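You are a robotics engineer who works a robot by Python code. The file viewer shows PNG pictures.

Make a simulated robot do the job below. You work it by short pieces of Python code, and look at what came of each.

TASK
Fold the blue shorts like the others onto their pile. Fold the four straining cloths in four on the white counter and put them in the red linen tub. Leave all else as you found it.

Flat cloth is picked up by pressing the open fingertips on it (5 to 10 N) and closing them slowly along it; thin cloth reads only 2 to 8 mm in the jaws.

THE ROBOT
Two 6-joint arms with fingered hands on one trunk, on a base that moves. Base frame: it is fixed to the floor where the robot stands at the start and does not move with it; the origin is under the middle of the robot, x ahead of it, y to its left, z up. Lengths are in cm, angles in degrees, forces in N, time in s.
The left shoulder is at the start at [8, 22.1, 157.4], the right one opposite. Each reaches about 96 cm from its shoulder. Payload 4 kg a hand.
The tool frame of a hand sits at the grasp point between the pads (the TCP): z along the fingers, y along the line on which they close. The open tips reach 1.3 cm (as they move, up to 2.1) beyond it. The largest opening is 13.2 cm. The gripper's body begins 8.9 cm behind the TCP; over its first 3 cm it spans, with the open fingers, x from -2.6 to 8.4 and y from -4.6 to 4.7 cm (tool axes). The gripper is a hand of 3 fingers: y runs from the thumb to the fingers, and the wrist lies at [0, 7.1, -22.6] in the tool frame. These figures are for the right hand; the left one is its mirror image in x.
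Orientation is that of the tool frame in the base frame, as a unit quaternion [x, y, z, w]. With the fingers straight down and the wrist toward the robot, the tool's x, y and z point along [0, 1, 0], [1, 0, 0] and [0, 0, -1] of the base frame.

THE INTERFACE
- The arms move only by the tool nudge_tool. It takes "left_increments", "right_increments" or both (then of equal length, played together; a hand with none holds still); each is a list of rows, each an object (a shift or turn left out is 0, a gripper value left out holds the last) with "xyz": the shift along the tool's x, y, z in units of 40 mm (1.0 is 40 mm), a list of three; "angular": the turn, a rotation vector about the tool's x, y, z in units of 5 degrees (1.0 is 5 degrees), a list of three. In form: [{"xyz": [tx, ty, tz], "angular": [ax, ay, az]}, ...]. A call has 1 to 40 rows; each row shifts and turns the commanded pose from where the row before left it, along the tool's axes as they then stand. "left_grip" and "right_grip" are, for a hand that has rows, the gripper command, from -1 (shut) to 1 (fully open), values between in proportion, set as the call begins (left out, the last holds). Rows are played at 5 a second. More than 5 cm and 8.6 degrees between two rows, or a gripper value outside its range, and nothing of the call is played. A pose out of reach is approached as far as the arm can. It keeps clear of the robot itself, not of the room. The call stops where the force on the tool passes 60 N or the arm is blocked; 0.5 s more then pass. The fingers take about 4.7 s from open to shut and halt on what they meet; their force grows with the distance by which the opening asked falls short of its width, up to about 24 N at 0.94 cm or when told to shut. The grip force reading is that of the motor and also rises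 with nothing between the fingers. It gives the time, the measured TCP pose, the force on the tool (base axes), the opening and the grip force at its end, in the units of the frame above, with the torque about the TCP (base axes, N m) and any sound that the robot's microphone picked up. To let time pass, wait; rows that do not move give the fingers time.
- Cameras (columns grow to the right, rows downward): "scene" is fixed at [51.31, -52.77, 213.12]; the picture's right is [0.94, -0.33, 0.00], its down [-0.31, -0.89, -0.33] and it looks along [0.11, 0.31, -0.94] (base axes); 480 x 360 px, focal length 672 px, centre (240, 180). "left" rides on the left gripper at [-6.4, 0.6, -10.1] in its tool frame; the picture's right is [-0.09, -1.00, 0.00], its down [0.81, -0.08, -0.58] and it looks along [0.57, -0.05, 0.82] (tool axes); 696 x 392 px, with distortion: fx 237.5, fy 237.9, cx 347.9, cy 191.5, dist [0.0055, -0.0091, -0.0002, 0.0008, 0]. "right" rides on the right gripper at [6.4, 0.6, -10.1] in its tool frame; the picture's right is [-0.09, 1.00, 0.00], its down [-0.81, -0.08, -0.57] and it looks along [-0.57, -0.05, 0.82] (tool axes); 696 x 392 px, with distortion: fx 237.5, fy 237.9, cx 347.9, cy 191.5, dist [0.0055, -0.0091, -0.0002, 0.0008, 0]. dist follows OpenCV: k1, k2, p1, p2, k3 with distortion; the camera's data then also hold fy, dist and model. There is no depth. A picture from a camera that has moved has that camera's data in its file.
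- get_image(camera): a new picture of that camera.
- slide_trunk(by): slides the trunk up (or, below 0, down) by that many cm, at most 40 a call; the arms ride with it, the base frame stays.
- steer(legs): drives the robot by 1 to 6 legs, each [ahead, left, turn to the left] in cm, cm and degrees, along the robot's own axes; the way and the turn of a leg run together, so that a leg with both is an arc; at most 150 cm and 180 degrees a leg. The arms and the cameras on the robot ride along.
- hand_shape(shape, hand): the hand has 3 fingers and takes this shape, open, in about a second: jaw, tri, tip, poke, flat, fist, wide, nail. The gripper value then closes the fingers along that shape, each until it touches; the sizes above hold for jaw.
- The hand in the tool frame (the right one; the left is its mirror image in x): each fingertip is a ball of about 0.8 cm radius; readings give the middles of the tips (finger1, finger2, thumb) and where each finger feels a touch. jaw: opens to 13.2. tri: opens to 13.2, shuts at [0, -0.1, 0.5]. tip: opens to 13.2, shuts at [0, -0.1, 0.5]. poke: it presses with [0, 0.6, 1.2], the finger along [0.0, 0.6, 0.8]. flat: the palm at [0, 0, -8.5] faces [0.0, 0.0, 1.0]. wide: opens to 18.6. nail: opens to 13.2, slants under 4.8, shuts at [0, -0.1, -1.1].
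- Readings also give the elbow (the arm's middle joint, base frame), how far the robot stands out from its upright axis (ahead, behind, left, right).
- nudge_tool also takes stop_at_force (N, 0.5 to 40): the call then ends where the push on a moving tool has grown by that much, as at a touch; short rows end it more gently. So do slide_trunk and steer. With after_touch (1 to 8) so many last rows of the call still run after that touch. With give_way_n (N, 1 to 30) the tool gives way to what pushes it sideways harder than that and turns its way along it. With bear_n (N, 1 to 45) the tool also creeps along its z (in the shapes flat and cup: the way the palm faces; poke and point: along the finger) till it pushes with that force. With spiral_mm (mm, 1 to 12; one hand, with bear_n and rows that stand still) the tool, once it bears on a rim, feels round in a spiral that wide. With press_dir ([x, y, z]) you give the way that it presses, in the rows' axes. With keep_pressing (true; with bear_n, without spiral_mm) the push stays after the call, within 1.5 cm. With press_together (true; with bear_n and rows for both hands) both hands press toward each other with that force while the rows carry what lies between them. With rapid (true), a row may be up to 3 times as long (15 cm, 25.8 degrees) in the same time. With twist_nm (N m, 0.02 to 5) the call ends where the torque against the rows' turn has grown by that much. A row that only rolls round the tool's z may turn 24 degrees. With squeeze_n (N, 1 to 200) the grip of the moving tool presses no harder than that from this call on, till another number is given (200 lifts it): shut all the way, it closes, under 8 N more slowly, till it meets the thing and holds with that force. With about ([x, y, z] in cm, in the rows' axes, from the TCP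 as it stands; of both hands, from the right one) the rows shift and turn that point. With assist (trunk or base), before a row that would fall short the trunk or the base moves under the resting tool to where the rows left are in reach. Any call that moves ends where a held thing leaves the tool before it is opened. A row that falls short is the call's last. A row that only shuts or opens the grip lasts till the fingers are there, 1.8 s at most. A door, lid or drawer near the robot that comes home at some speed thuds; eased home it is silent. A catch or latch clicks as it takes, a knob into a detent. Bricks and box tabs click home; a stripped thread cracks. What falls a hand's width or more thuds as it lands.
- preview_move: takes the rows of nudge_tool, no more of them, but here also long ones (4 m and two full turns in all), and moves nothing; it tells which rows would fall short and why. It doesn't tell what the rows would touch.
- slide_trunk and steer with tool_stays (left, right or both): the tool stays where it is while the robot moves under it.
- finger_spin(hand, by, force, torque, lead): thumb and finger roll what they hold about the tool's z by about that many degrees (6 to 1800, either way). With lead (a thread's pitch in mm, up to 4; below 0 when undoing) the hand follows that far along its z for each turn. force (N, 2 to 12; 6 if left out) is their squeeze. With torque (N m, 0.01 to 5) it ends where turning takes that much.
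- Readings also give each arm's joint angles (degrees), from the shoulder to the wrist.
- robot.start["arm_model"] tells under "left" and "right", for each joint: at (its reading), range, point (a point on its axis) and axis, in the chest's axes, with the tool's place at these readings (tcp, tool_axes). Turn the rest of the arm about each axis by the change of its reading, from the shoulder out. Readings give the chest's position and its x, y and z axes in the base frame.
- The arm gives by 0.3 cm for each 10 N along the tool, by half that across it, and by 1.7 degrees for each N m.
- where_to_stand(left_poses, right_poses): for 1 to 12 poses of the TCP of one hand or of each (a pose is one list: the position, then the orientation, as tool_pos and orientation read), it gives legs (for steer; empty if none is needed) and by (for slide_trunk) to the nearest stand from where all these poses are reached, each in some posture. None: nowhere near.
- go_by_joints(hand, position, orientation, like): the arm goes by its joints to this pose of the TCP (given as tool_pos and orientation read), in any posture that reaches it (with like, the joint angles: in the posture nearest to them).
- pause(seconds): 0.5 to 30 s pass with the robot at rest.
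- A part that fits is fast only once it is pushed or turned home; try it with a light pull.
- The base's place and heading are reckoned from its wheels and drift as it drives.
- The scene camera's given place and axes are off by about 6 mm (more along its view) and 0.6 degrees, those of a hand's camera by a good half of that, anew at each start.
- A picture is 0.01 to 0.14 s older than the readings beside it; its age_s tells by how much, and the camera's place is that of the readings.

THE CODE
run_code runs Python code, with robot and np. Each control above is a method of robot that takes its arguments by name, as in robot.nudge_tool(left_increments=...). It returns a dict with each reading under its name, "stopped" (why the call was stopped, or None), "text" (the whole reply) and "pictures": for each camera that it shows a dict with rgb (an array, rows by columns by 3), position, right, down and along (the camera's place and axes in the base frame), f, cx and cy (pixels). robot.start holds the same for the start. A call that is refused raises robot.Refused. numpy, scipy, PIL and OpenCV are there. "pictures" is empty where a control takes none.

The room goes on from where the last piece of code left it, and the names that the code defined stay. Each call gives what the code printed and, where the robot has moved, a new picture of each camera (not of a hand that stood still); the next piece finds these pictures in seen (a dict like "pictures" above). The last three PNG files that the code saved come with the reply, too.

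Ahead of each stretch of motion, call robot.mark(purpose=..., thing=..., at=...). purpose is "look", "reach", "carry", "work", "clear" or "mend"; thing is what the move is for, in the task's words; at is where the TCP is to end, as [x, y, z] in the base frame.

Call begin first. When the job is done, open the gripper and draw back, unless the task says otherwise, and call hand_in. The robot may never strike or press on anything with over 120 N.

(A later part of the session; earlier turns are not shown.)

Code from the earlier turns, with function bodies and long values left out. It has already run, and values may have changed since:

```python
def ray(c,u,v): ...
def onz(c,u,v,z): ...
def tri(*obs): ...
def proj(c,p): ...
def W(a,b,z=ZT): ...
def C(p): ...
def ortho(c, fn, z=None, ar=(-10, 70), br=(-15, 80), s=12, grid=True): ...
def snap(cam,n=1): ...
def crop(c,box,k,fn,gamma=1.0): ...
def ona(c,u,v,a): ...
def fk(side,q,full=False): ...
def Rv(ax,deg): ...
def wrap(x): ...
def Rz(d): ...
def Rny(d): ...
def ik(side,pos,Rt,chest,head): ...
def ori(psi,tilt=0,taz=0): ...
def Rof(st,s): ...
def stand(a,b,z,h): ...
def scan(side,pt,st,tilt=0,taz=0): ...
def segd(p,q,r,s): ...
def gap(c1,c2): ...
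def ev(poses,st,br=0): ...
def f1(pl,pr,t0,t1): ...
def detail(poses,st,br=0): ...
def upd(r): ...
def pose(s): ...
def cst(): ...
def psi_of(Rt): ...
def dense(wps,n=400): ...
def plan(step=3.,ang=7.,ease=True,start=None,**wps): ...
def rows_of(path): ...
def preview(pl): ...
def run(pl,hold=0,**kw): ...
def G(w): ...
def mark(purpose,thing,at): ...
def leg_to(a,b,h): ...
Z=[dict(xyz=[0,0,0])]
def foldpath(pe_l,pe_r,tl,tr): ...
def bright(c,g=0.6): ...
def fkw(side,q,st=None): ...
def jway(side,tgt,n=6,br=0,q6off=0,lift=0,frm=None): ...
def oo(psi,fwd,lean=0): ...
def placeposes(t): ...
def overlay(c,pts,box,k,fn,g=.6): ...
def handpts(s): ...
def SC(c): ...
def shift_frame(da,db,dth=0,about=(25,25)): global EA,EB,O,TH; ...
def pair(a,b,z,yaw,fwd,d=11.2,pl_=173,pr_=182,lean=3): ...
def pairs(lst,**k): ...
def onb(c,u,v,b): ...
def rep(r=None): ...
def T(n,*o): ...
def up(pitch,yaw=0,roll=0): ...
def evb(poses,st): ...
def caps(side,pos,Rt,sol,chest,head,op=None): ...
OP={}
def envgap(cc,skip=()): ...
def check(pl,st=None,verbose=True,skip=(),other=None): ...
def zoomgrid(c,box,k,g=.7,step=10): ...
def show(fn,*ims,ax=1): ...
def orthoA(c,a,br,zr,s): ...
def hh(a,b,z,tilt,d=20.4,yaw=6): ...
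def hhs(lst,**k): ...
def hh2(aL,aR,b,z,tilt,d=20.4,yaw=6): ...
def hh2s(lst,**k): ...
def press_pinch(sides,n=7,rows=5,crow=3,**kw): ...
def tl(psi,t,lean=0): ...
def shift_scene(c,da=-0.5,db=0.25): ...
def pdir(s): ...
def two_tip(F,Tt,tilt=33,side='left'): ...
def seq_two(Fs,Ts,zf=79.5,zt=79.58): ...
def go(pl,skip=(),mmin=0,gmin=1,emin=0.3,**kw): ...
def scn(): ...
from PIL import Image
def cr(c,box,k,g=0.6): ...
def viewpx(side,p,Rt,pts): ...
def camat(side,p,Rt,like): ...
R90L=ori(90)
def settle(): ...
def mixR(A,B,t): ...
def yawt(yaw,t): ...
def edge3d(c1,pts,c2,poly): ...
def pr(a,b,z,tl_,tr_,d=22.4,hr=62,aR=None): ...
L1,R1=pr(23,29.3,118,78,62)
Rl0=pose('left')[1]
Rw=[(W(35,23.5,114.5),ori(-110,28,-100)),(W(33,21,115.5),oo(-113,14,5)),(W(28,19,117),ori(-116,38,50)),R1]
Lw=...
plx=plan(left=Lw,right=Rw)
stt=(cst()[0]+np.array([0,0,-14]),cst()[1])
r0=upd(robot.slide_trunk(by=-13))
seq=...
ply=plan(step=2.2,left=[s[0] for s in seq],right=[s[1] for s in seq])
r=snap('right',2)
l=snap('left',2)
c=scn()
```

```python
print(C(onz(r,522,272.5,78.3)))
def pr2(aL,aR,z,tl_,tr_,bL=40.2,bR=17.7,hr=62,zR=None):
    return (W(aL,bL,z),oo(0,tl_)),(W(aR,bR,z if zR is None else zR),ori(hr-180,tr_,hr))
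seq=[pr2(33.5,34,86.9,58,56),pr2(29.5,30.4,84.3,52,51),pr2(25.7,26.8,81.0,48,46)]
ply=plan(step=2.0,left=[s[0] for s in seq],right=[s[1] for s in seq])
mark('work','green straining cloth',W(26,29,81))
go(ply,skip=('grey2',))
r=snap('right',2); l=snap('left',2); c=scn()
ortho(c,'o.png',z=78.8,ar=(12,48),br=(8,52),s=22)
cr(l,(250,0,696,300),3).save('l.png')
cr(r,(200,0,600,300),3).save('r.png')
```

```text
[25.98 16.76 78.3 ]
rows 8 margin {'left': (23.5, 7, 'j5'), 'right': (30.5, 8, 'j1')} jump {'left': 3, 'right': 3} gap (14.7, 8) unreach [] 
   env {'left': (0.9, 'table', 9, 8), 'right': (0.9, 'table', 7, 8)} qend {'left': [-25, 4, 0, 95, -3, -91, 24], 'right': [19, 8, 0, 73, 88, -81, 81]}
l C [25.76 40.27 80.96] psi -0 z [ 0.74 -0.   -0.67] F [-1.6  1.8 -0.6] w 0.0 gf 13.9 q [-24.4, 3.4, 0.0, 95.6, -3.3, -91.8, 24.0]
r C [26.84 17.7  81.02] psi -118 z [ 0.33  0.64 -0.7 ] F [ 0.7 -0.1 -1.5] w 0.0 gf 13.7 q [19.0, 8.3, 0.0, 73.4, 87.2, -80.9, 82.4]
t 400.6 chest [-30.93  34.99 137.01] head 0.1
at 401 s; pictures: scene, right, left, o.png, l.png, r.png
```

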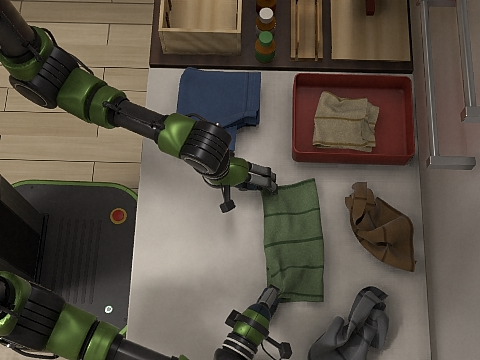

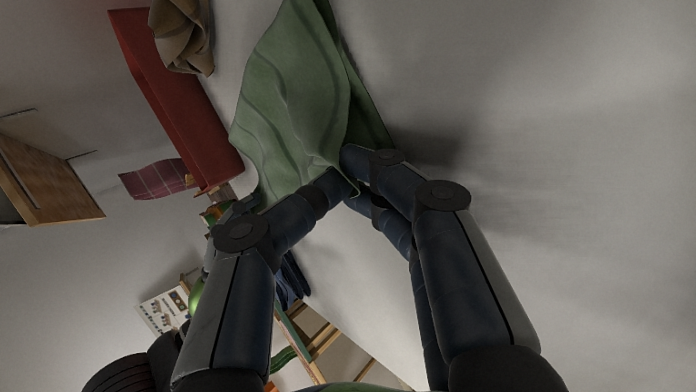

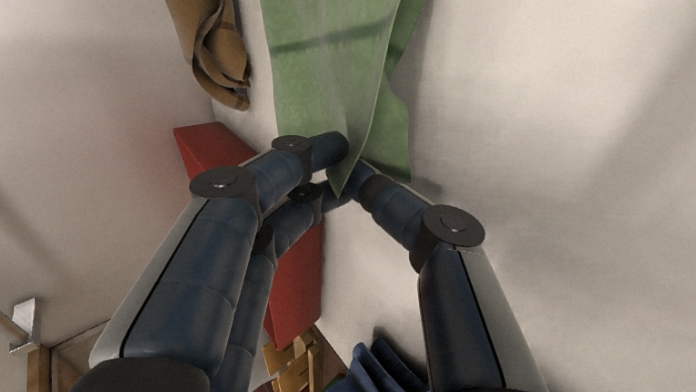

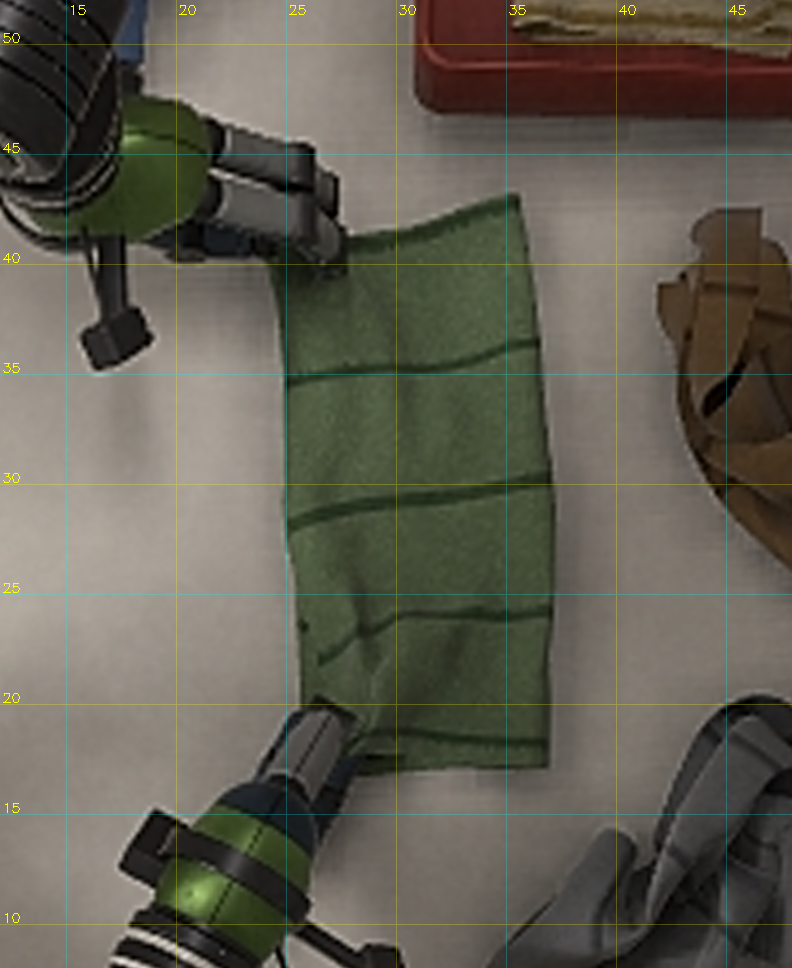

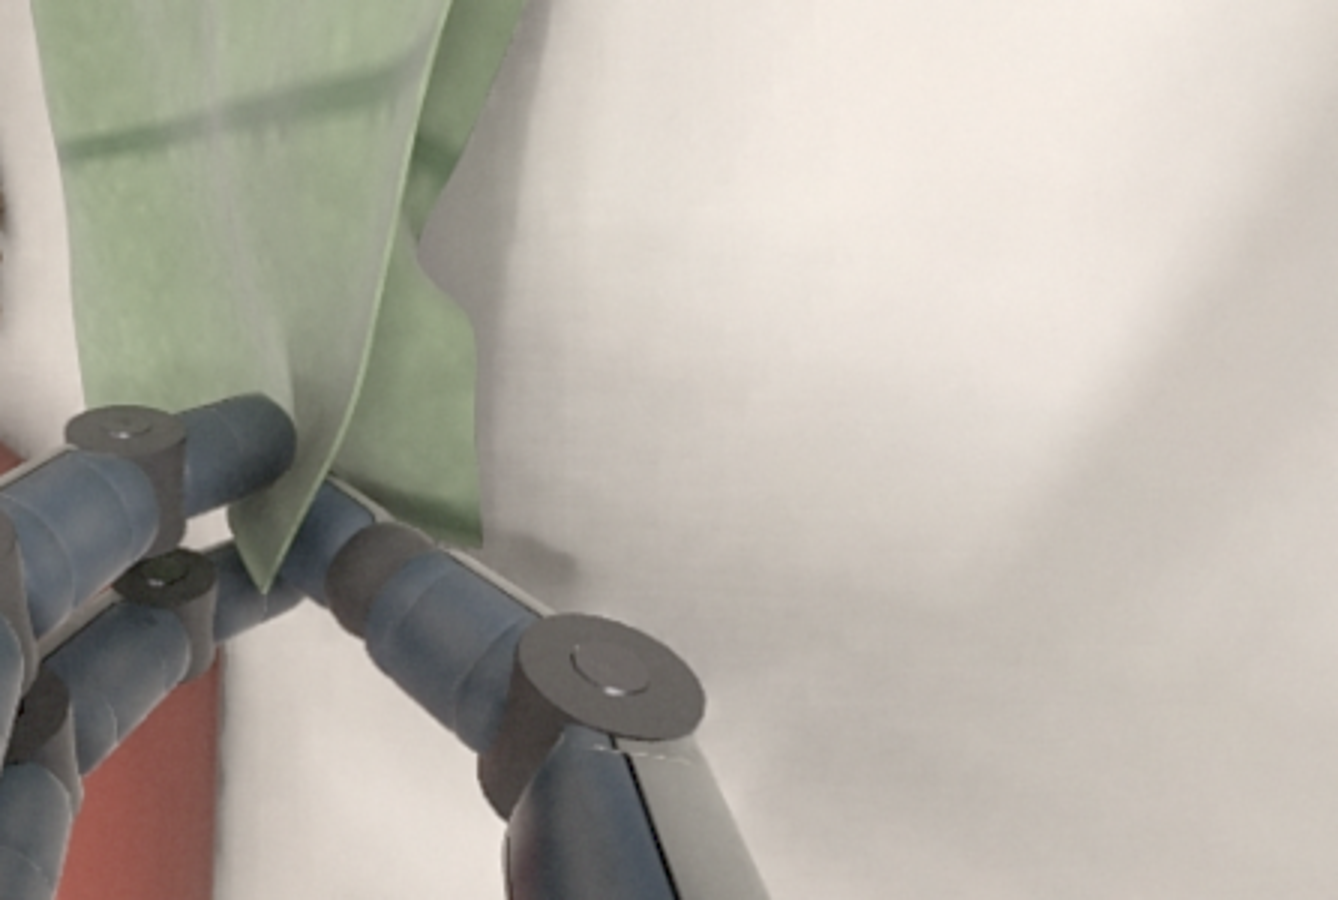

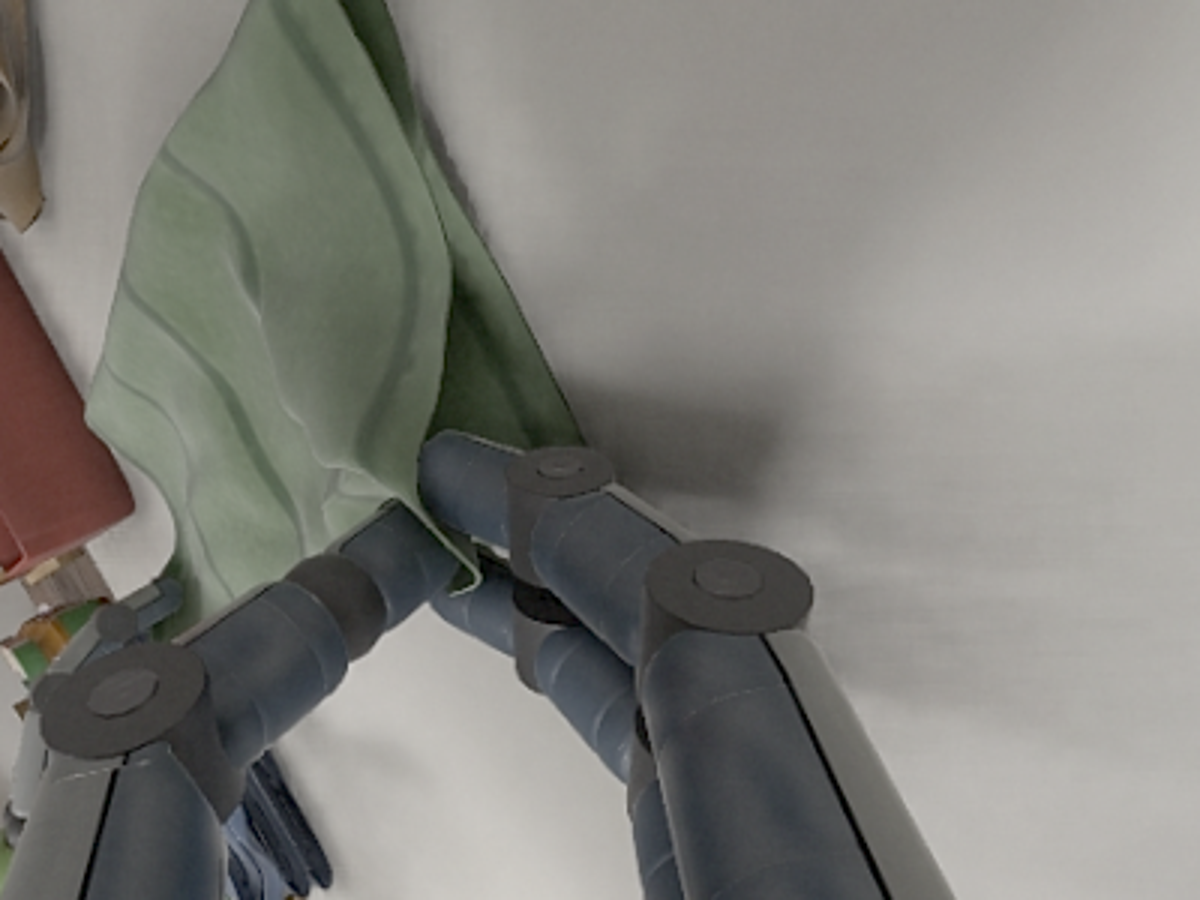

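```python
e=pr2(25.7,26.8,81.1,48,46,bL=40.8,bR=18.4)
ply=plan(step=0.5,left=[e[0]],right=[e[1]])
go(ply,skip=('grey2',))
mark('clear','green straining cloth',W(22,40.8,82.5))
OP['left']=OP['right']=1.5
r0=upd(robot.nudge_tool(left_increments=Z*2,right_increments=Z*2,left_grip=G(1.5),right_grip=G(1.5)));rep(r0)
RLb=oo(0,48);RRb=e[1][1]
ply=plan(step=2.0,left=[(W(23.6,40.8,81.3),RLb),(W(21.8,40.5,83.2),RLb)],right=[(W(25.6,16.2,81.4),RRb),(W(24.6,14,83.2),RRb)])
go(ply,skip=('grey2',))
mark('reach','green straining cloth',W(31,29.8,80.4))
OP['left']=4.5
ply=plan(left=[(W(23,38.5,87),mixR(RLb,R90L,.3)),(W(27.5,33.5,88),mixR(RLb,R90L,.7)),(W(31,30,85),R90L)],
         right=[(W(24,11,86),mixR(RRb,oo(-90,12,48),.3)),(W(24.5,9,88),mixR(RRb,oo(-90,12,48),.7)),(W(25,8.5,88.5),oo(-90,12,48))])
go(ply,left_grip=G(4.5))
r=snap('right',2); l=snap('left',3); c=scn()
ortho(l,'o.png',z=78.8,ar=(18,44),br=(10,48),s=26)
cr(r,(200,0,480,240),4).save('r.png')
```

```text
rows 3 margin {'left': (23.3, 3, 'j5'), 'right': (30.2, 3, 'j1')} jump {'left': 0, 'right': 0} gap (14.6, 3) unreach [] 
   env {'left': (0.9, 'table', 9, 1), 'right': (0.9, 'table', 5, 1)} qend {'left': [-24, 4, 0, 95, -3, -92, 24], 'right': [18, 8, 0, 73, 88, -80, 82]}
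l C [25.68 40.73 81.11] psi -0 z [ 0.74 -0.   -0.67] F [-1.9  1.6 -0.9] w 0.0 gf 14.5 q [-23.8, 3.0, 0.0, 96.4, -3.2, -92.1, 23.4]
r C [26.81 18.34 81.14] psi -118 z [ 0.34  0.64 -0.69] F [ 0.5  0.6 -1.9] w 0.0 gf 14.1 q [18.2, 7.8, 0.0, 74.1, 87.5, -80.1, 82.2]
t 402.3 chest [-30.94  35.   137.01] head 0.1
l C [25.71 40.74 81.12] psi -0 z [ 0.74 -0.   -0.67] F [-1.8  1.6 -0.8] w 1.6 gf 0.0 q [-23.8, 3.0, 0.0, 96.4, -3.2, -92.1, 23.4]
r C [26.81 18.36 81.14] psi -118 z [ 0.34  0.64 -0.69] F [ 0.2  0.3 -1.6] w 1.64 gf 0.0 q [18.2, 7.8, 0.0, 74.1, 87.5, -80.1, 82.2]
t 403.5 chest [-30.93  35.   137.01] head 0.1
rows 5 margin {'left': (19.0, 5, 'j5'), 'right': (28.3, 5, 'j5')} jump {'left': 2, 'right': 2} gap (14.5, 0) unreach [] 
   env {'left': (0.6, 'table', 9, 1), 'right': (0.6, 'table', 5, 1)} qend {'left': [-27, -1, 0, 104, -4, -96, 26], 'right': [25, 7, 0, 79, 86, -87, 85]}
l C [21.76 40.5  83.16] psi 0 z [ 0.75  0.01 -0.67] F [-2.2  2.2 -0.8] w 1.64 gf 0.0 q [-26.9, -2.0, 0.0, 105.3, -3.9, -95.9, 26.7]
r C [24.64 14.02 83.22] psi -118 z [ 0.34  0.63 -0.7 ] F [ 0.5 -0.2 -1.5] w 1.64 gf 0.0 q [24.7, 6.0, 0.0, 80.1, 86.1, -86.4, 85.9]
t 405.3 chest [-30.94  34.98 137.01] head 0.1
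rows 16 margin {'left': (7.4, 6, 'j5'), 'right': (-3.6, 16, 'j5')} jump {'left': 7, 'right': 3} gap (14.0, 15) unreach [] 
   env {'left': (2.1, 'table', 9, 1), 'right': (3.0, 'table', 7, 1)} qend {'left': [-20, 33, 0, 63, 38, -82, 109], 'right': [29, 25, 0, 60, 85, -119, 71]}
NOT RUN
at 405 s; pictures: scene, right, left, o.png, r.png
```

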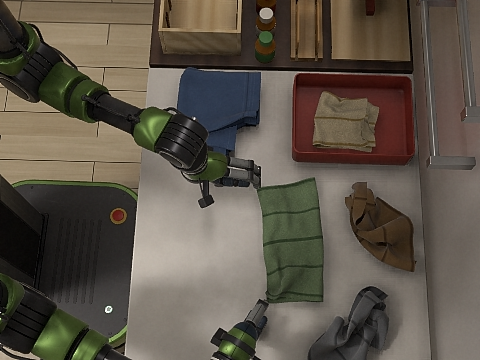

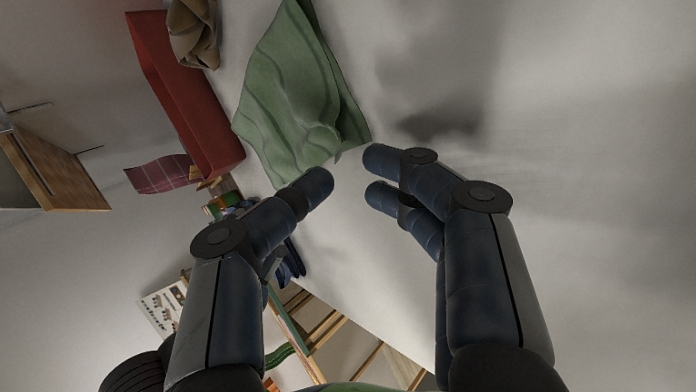

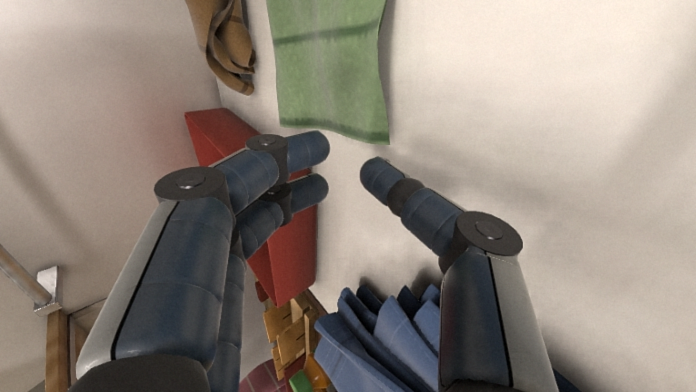

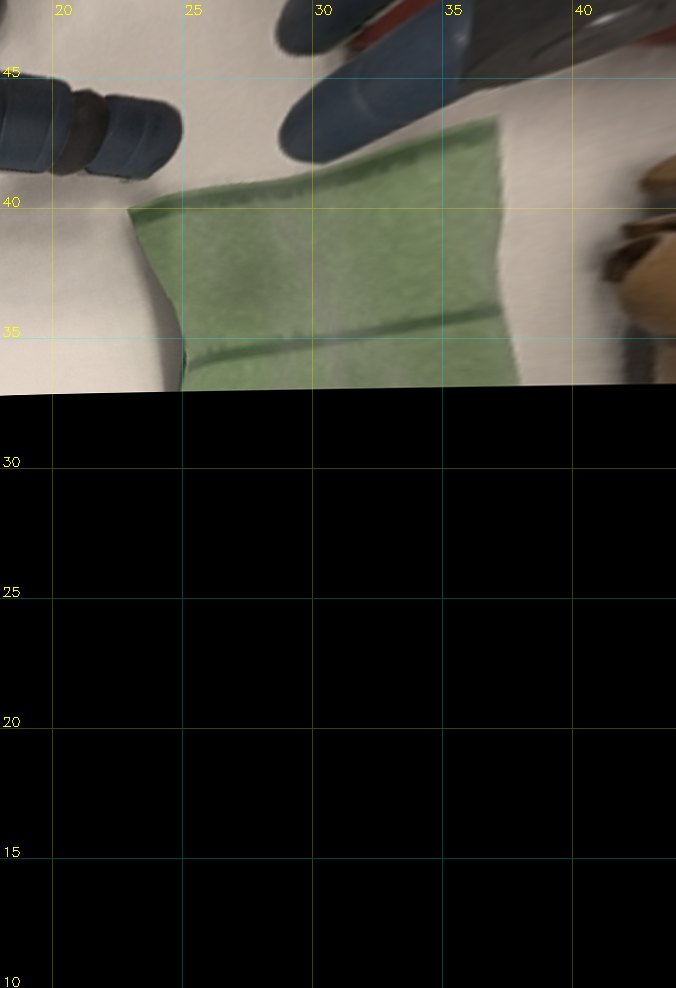

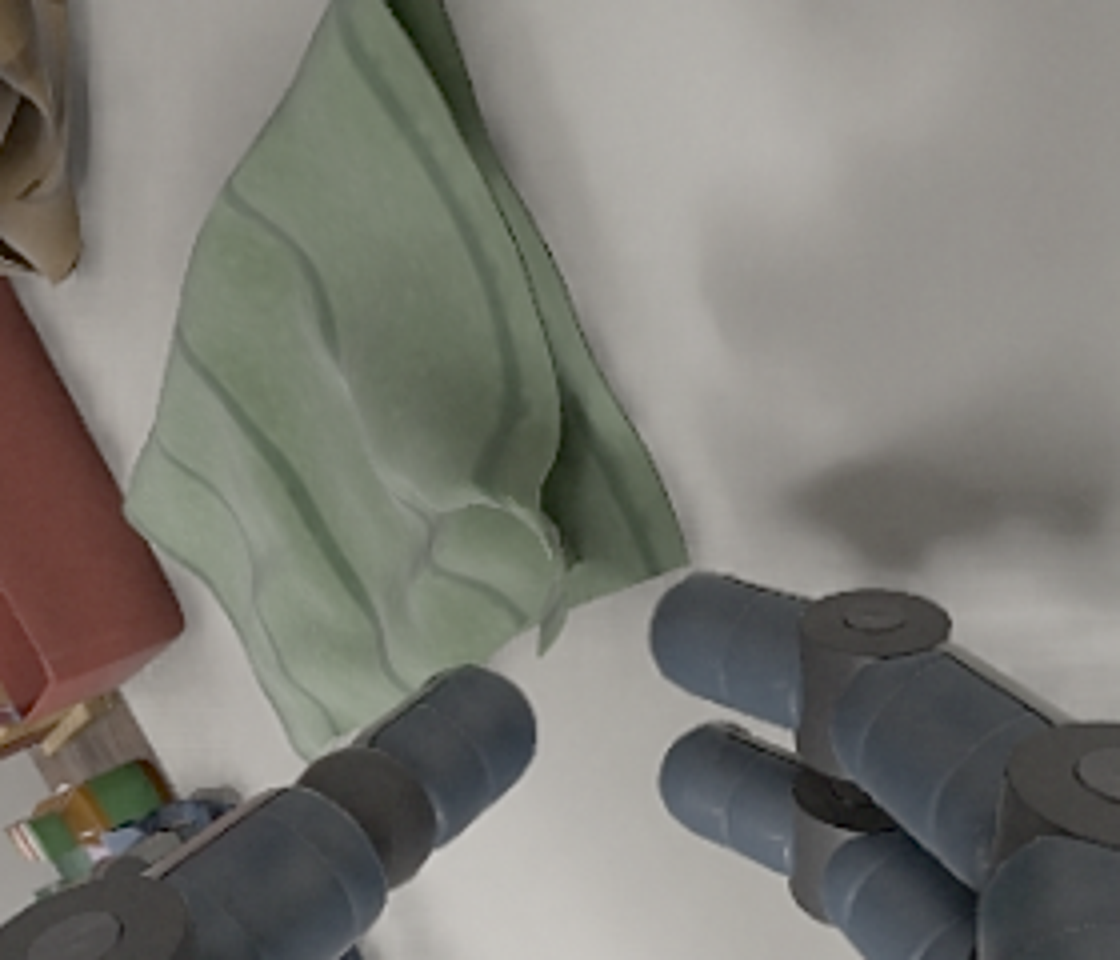

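```python
ply=plan(left=[(W(23,38.5,87),mixR(RLb,R90L,.3)),(W(27.5,33.5,88),mixR(RLb,R90L,.7)),(W(31,29.9,84.5),R90L)])
go(ply,left_grip=G(4.5))
r=snap('right',2); l=snap('left',3); c=scn()
ortho(l,'o.png',z=78.8,ar=(18,44),br=(10,48),s=26)
```

```text
rows 16 margin {'left': (7.4, 6, 'j5')} jump {'left': 7} gap (9.6, 15) unreach [] 
   env {'left': (2.1, 'table', 9, 1)} qend {'left': [-21, 33, 0, 62, 38, -81, 109]}
l C [30.94 29.86 84.54] psi 90 z [ 0.  0. -1.] F [-0.3 -0.2 -0.1] w 4.56 gf 0.0 q [-20.3, 31.9, 0.0, 64.6, 37.4, -82.0, 109.8]
r C [24.59 13.98 83.15] psi -118 z [ 0.34  0.63 -0.7 ] F [ 0.1  0.6 -1.7] w 1.64 gf 0.0 q [24.8, 5.9, 0.0, 80.2, 86.1, -86.5, 85.9]
t 409.2 chest [-30.85  34.95 137.01] head 0.1
at 409 s; pictures: scene, left, o.png
```

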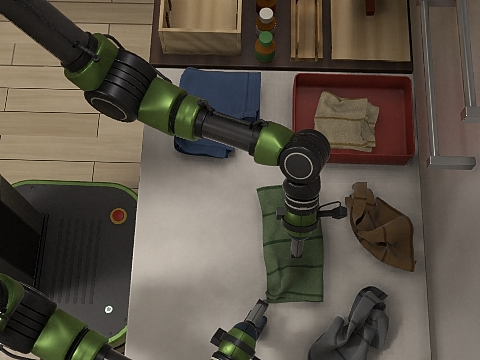

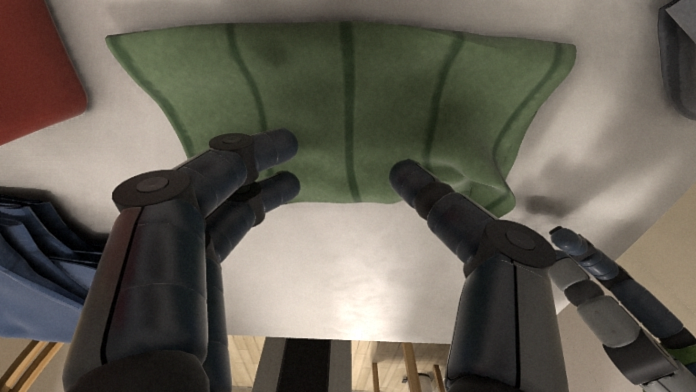

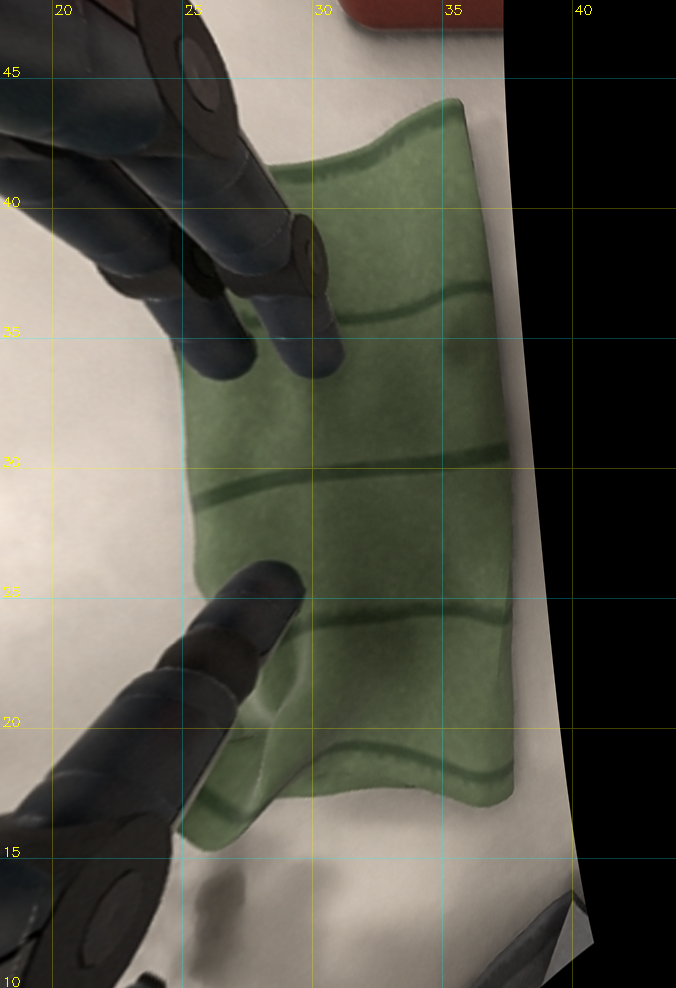

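```python
R96=ori(96)
mark('work','green straining cloth',W(31.3,29.8,92))
ply=plan(step=2,left=[(W(31.3,29.8,82),R96),(W(31.3,29.8,80.2),R96)])
go(ply,skip=('table',))
press_pinch(['left'],n=7,rows=4,crow=3,squeeze_n=14)
OP['left']=0.5
ply=plan(step=2,left=[(W(31.3,29.8,86),R96)])
go(ply,skip=('table',))
r=snap('right',2); l=snap('left',2)
cr(r,(120,0,480,240),4).save('r.png')
```

```text
rows 4 margin {'left': (36.2, 1, 'j5')} jump {'left': 4} gap (9.3, 4) unreach [] 
   env {'left': (6.1, 'brown', 3, 4)} qend {'left': [-21, 33, 0, 55, 37, -72, 110]}
l C [31.34 29.81 80.14] psi 96 z [-0. -0. -1.] F [-0.3 -0.4  0.2] w 4.56 gf 0.1 q [-20.5, 31.9, 0.0, 57.2, 37.3, -72.4, 110.2]
r C [24.59 13.98 83.15] psi -118 z [ 0.34  0.63 -0.7 ] F [ 0.5  0.5 -1.7] w 1.64 gf 0.1 q [24.8, 5.9, 0.0, 80.1, 86.1, -86.5, 85.9]
t 410.5 chest [-30.85  34.95 137.01] head 0.1
l C [31.42 29.71 79.47] psi 96 z [ 0. -0. -1.] F [-3.4  0.9 10.1] w 4.6 gf 0.0 q [-20.6, 32.6, 0.0, 54.8, 37.5, -71.0, 109.2]
r C [24.54 14.   83.17] psi -118 z [ 0.34  0.63 -0.7 ] F [ 0.4  0.6 -1.7] w 1.64 gf 0.0 q [24.7, 6.0, 0.0, 79.9, 86.1, -86.4, 85.8]
t 412.0 chest [-31.01  34.97 137.03] head 0.1
l C [31.5  29.62 79.54] psi 96 z [ 0.   -0.01 -1.  ] F [-0.7 -1.3  6.3] w 0.0 gf 14.0 q [-20.5, 32.5, 0.0, 55.1, 37.7, -71.1, 109.1]
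r C [24.56 13.97 83.18] psi -118 z [ 0.34  0.63 -0.7 ] F [ 0.6  0.3 -2. ] w 1.64 gf 0.0 q [24.8, 5.9, 0.0, 80.1, 86.1, -86.4, 85.9]
t 415.1 chest [-30.94  34.94 137.02] head 0.1
{'left': [[-1.22, 0.58, 0.61], [1.17, 0.59, 0.47], [0.03, -0.85, 0.37]]}
rows 5 margin {'left': (35.4, 5, 'j5')} jump {'left': 3} gap (10.1, 1) unreach [] 
   env {'left': (6.2, 'brown', 3, 1)} qend {'left': [-21, 32, 0, 66, 36, -80, 116]}
l C [31.11 29.94 85.56] psi 96 z [-0.01  0.   -1.  ] F [-0.7 -0.1 -0.7] w 0.0 gf 14.1 q [-20.5, 31.3, 0.0, 67.3, 35.5, -80.6, 116.4]
r C [24.59 13.97 83.16] psi -118 z [ 0.34  0.63 -0.7 ] F [ 0.7  0.7 -2.3] w 1.64 gf 0.1 q [24.8, 5.9, 0.0, 80.1, 86.1, -86.5, 85.9]
t 416.6 chest [-30.86  34.95 137.01] head 0.1
at 417 s; pictures: scene, left, r.png
```

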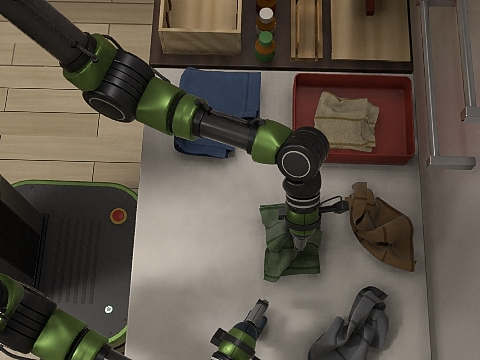

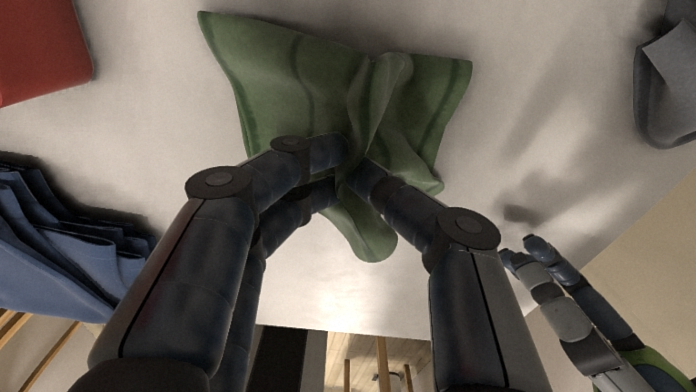

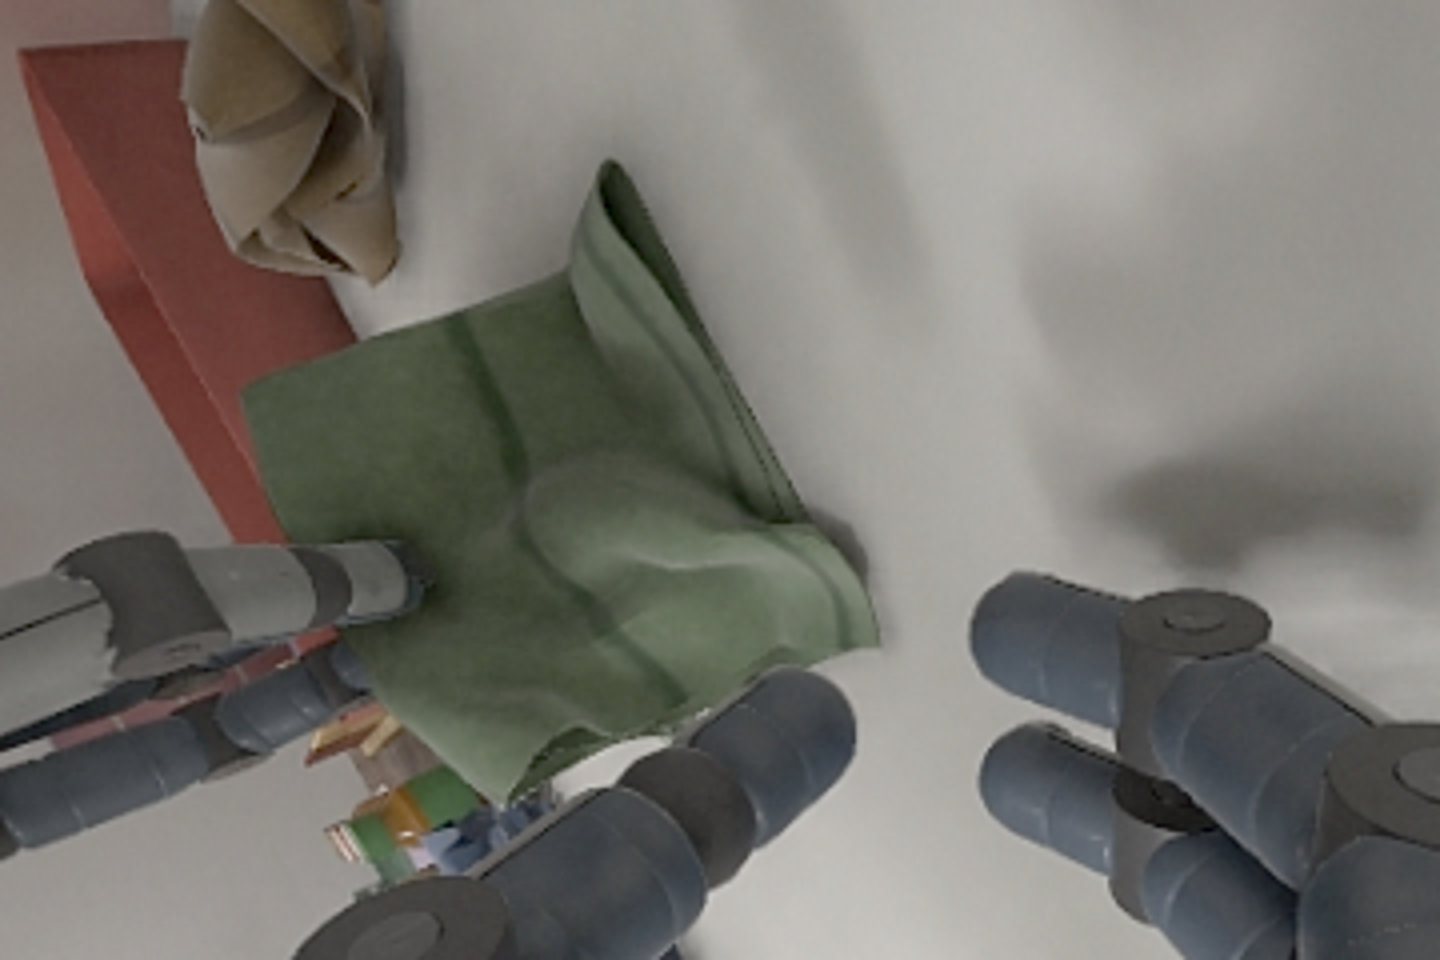

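```python
mark('work','green straining cloth',W(37.3,30,91.5))
ply=plan(step=2,left=[(W(31.5,29.9,90),ori(102)),(W(34,30,92),oo(140,4)),(W(37.3,30,91.3),oo(178,8))])
go(ply,skip=('table',),mmin=3,hold=1)
settle()
r=snap('right',2); l=snap('left',2)
cr(r,(60,0,420,240),4).save('r.png')
```

```text
rows 15 margin {'left': (-7.2, 11, 'j6')} jump {'left': 352} gap (11.0, 0) unreach [] 
   env {'left': (7.0, 'brown', 9, 15)} qend {'left': [-28, 32, 0, 73, -22, -62, -151]}
NOT RUN
at 417 s; pictures: r.png
```

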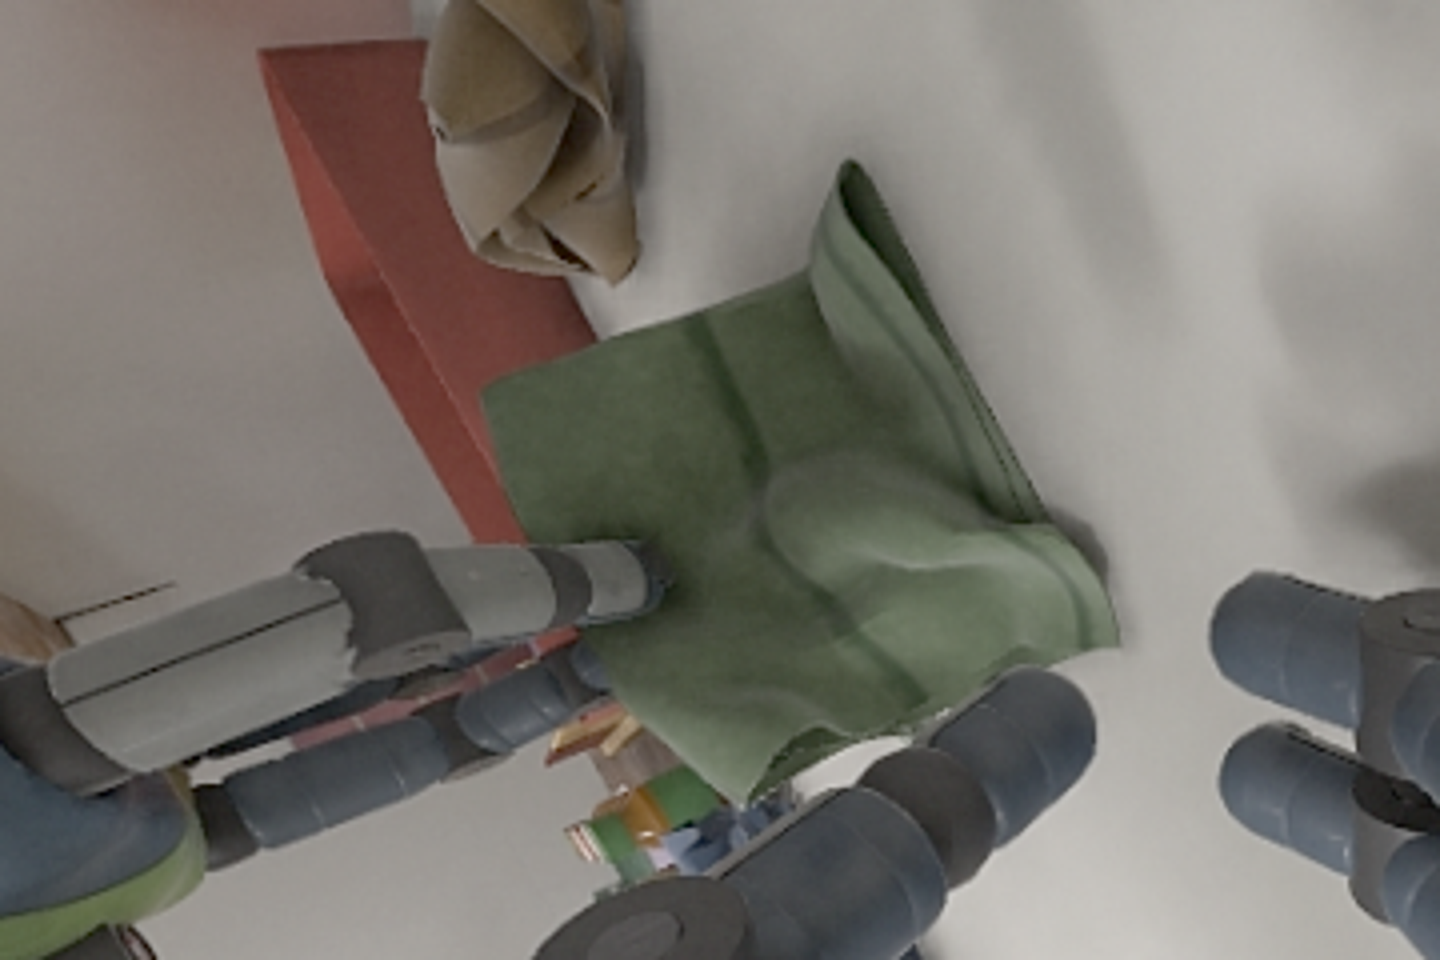

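```python
ply=plan(step=2,left=[(W(31.5,29.9,90),oo(88,3)),(W(34,30,92),oo(45,18)),(W(37.3,30,91.3),oo(0,34))])
check(ply)
lay=[(W(36.6,30,88.8),oo(0,36)),(W(34.5,30,86.6),oo(0,38)),(W(31.5,30,84.2),oo(0,40)),(W(28.8,30,82.2),oo(0,42)),(W(26.6,30,80.9),oo(0,44))]
check(plan(start={'left':ply['left'][-1]},left=lay))
for t0,t1 in [(34,30),(40,35),(30,25)]:
    tub=[(W(36,38,95),oo(0,38)),(W(46,52,97),oo(0,t0+2)),(W(51,56.4,93),oo(0,t0)),(W(50.3,56.4,90),oo(0,t0)),(W(47,56.4,87),oo(0,(t0+t1)/2)),(W(41.3,56.4,82.5),oo(0,t1))]
    check(plan(start={'left':lay[-1]},left=tub))
```

```text
rows 17 margin {'left': (5.7, 14, 'j5')} jump {'left': 7} gap (11.0, 1) unreach [] 
   env {'left': (7.0, 'table', 9, 1)} qend {'left': [-27, 38, 0, 65, 3, -108, 28]}
rows 7 margin {'left': (9.0, 1, 'j5')} jump {'left': 4} gap (6.1, 5) unreach [] 
   env {'left': (0.7, 'table', 9, 7)} qend {'left': [-35, 15, 0, 81, -2, -93, 34]}
rows 22 margin {'left': (-1.6, 9, 'j5')} jump {'left': 14} gap (7.0, 0) unreach [] 
   env {'left': (2.0, 'table', 9, 1)} qend {'left': [-1, 36, 0, 54, 0, -100, 1]}
rows 22 margin {'left': (-1.1, 7, 'j5')} jump {'left': 10} gap (7.0, 0) unreach [] 
   env {'left': (2.0, 'table', 9, 1)} qend {'left': [-1, 32, 0, 60, 0, -97, 1]}
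rows 22 margin {'left': (-2.7, 10, 'j5')} jump {'left': 25} gap (7.0, 0) unreach [('l', 17), ('l', 18)] 
   env {'left': (2.0, 'table', 9, 1)} qend {'left': [-1, 41, 0, 46, 0, -102, 1]}
at 417 s; pictures: none, as the robot has not moved
```

```python
ply=plan(step=2,left=[(W(31.5,29.9,90),oo(88,3)),(W(34,30,92),oo(45,20)),(W(37.3,30,91.3),oo(0,36))])
go(ply,mmin=3,hold=1)
settle()
r=snap('right',2); l=snap('left',2)
cr(r,(60,0,420,240),4).save('r.png')
```

```text
rows 17 margin {'left': (6.7, 14, 'j5')} jump {'left': 7} gap (11.0, 1) unreach [] 
   env {'left': (7.0, 'table', 5, 1)} qend {'left': [-27, 37, 0, 67, 2, -107, 28]}
l C [37.37 30.07 91.31] psi -0 z [ 0.59  0.   -0.81] F [-1.8  1.6 -0.6] w 0.0 gf 14.2 q [-27.0, 35.9, 0.0, 68.7, 1.9, -108.0, 27.7]
r C [24.6  13.98 83.14] psi -118 z [ 0.34  0.63 -0.7 ] F [ 0.6  0.7 -1.9] w 1.64 gf 0.1 q [24.8, 5.9, 0.0, 80.1, 86.1, -86.5, 85.9]
t 420.7 chest [-30.84  34.93 137.01] head 0.1
at 422 s; pictures: scene, left, r.png
```

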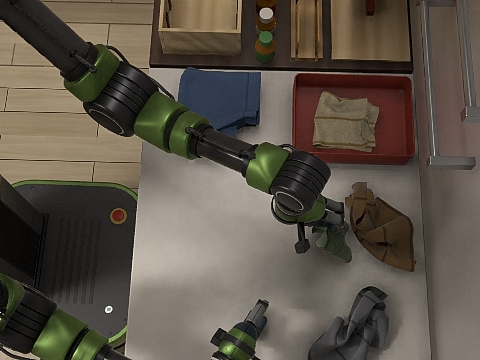

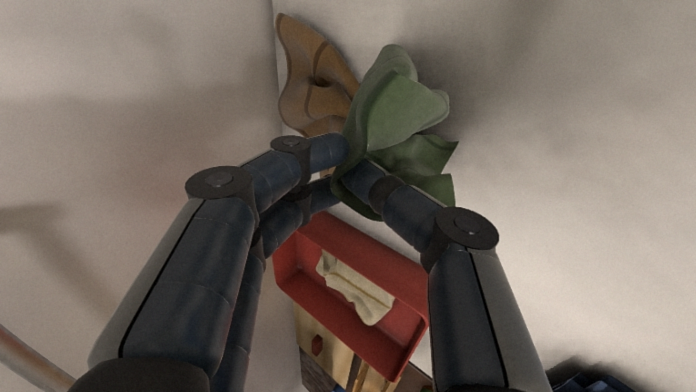

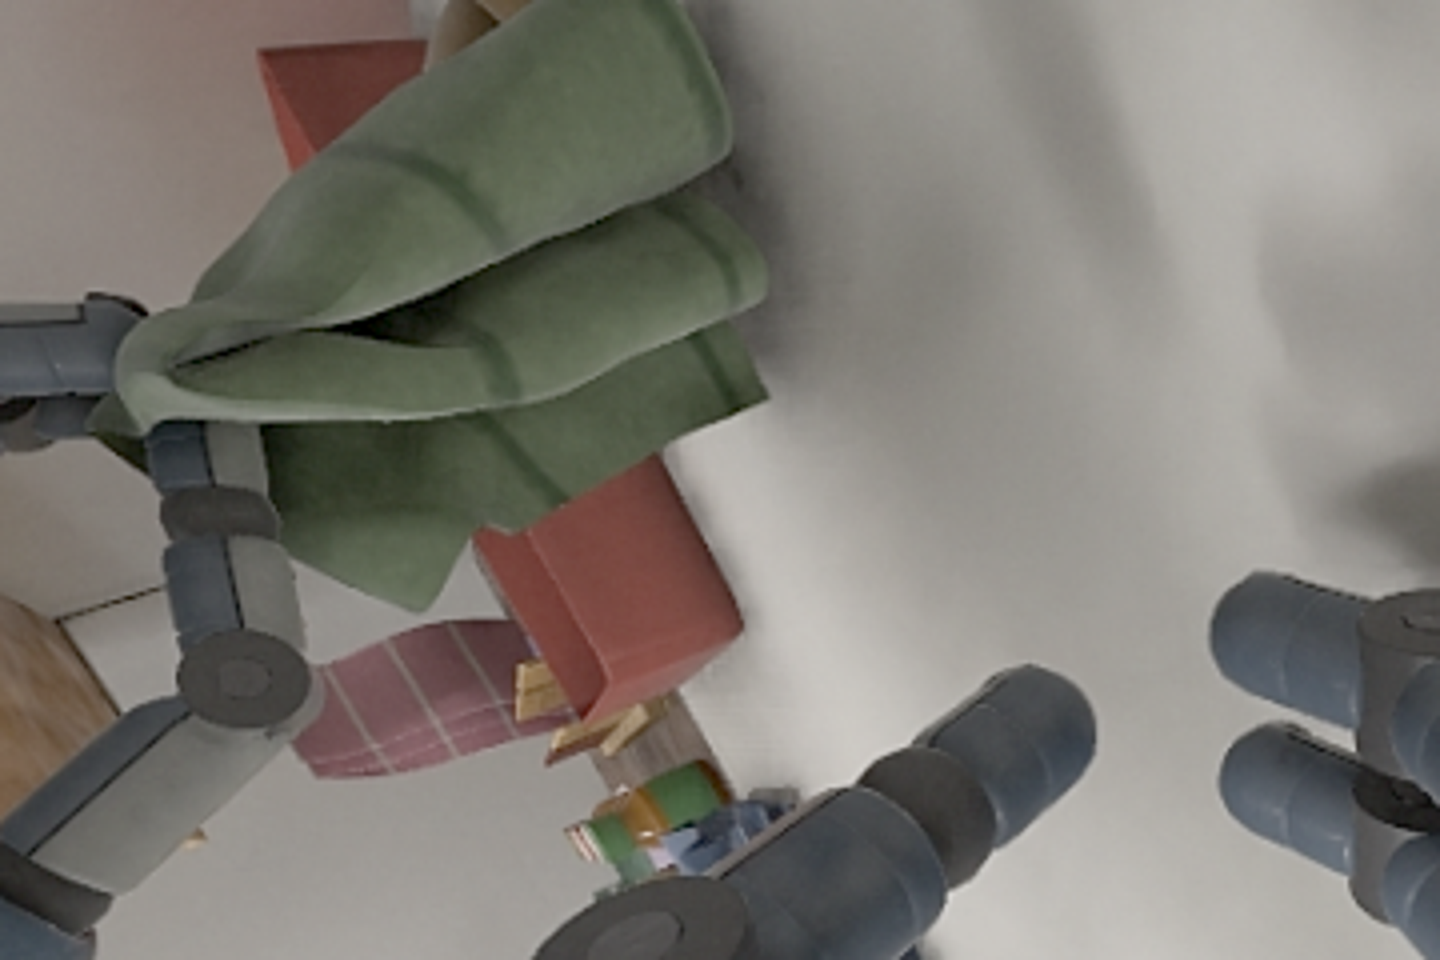

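```python
lay=[(W(36.3,30,88.8),oo(0,38)),(W(34,30,86.7),oo(0,40)),(W(31,30,84.3),oo(0,42)),(W(28.2,30,82.3),oo(0,44)),(W(25.8,30,81.1),oo(0,46))]
mark('work','green straining cloth',W(25.8,30,81.1))
go(plan(step=1.6,left=lay),mmin=3)
settle()
r=snap('right',2); l=snap('left',2);c=scn()
cr(r,(140,0,440,240),4).save('r.png')
ortho(c,'o.png',z=79,ar=(15,45),br=(15,45),s=30)
cr(l,(230,0,500,280),4).save('l.png')
```

```text
rows 12 margin {'left': (9.1, 1, 'j5')} jump {'left': 2} gap (6.2, 8) unreach [] 
   env {'left': (0.9, 'table', 9, 12)} qend {'left': [-36, 13, 0, 84, -3, -92, 35]}
l C [25.79 29.94 81.14] psi 0 z [ 0.72  0.   -0.69] F [-2.   1.5 -0.4] w 0.0 gf 13.8 q [-35.8, 12.5, 0.0, 85.1, -3.7, -92.7, 35.9]
r C [24.59 13.97 83.14] psi -118 z [ 0.34  0.63 -0.7 ] F [ 0.7  0.7 -1.9] w 1.64 gf 0.0 q [24.7, 6.0, 0.0, 80.0, 86.1, -86.4, 85.9]
t 424.8 chest [-30.93  34.93 137.01] head 0.1
at 426 s; pictures: scene, left, r.png, o.png, l.png
```

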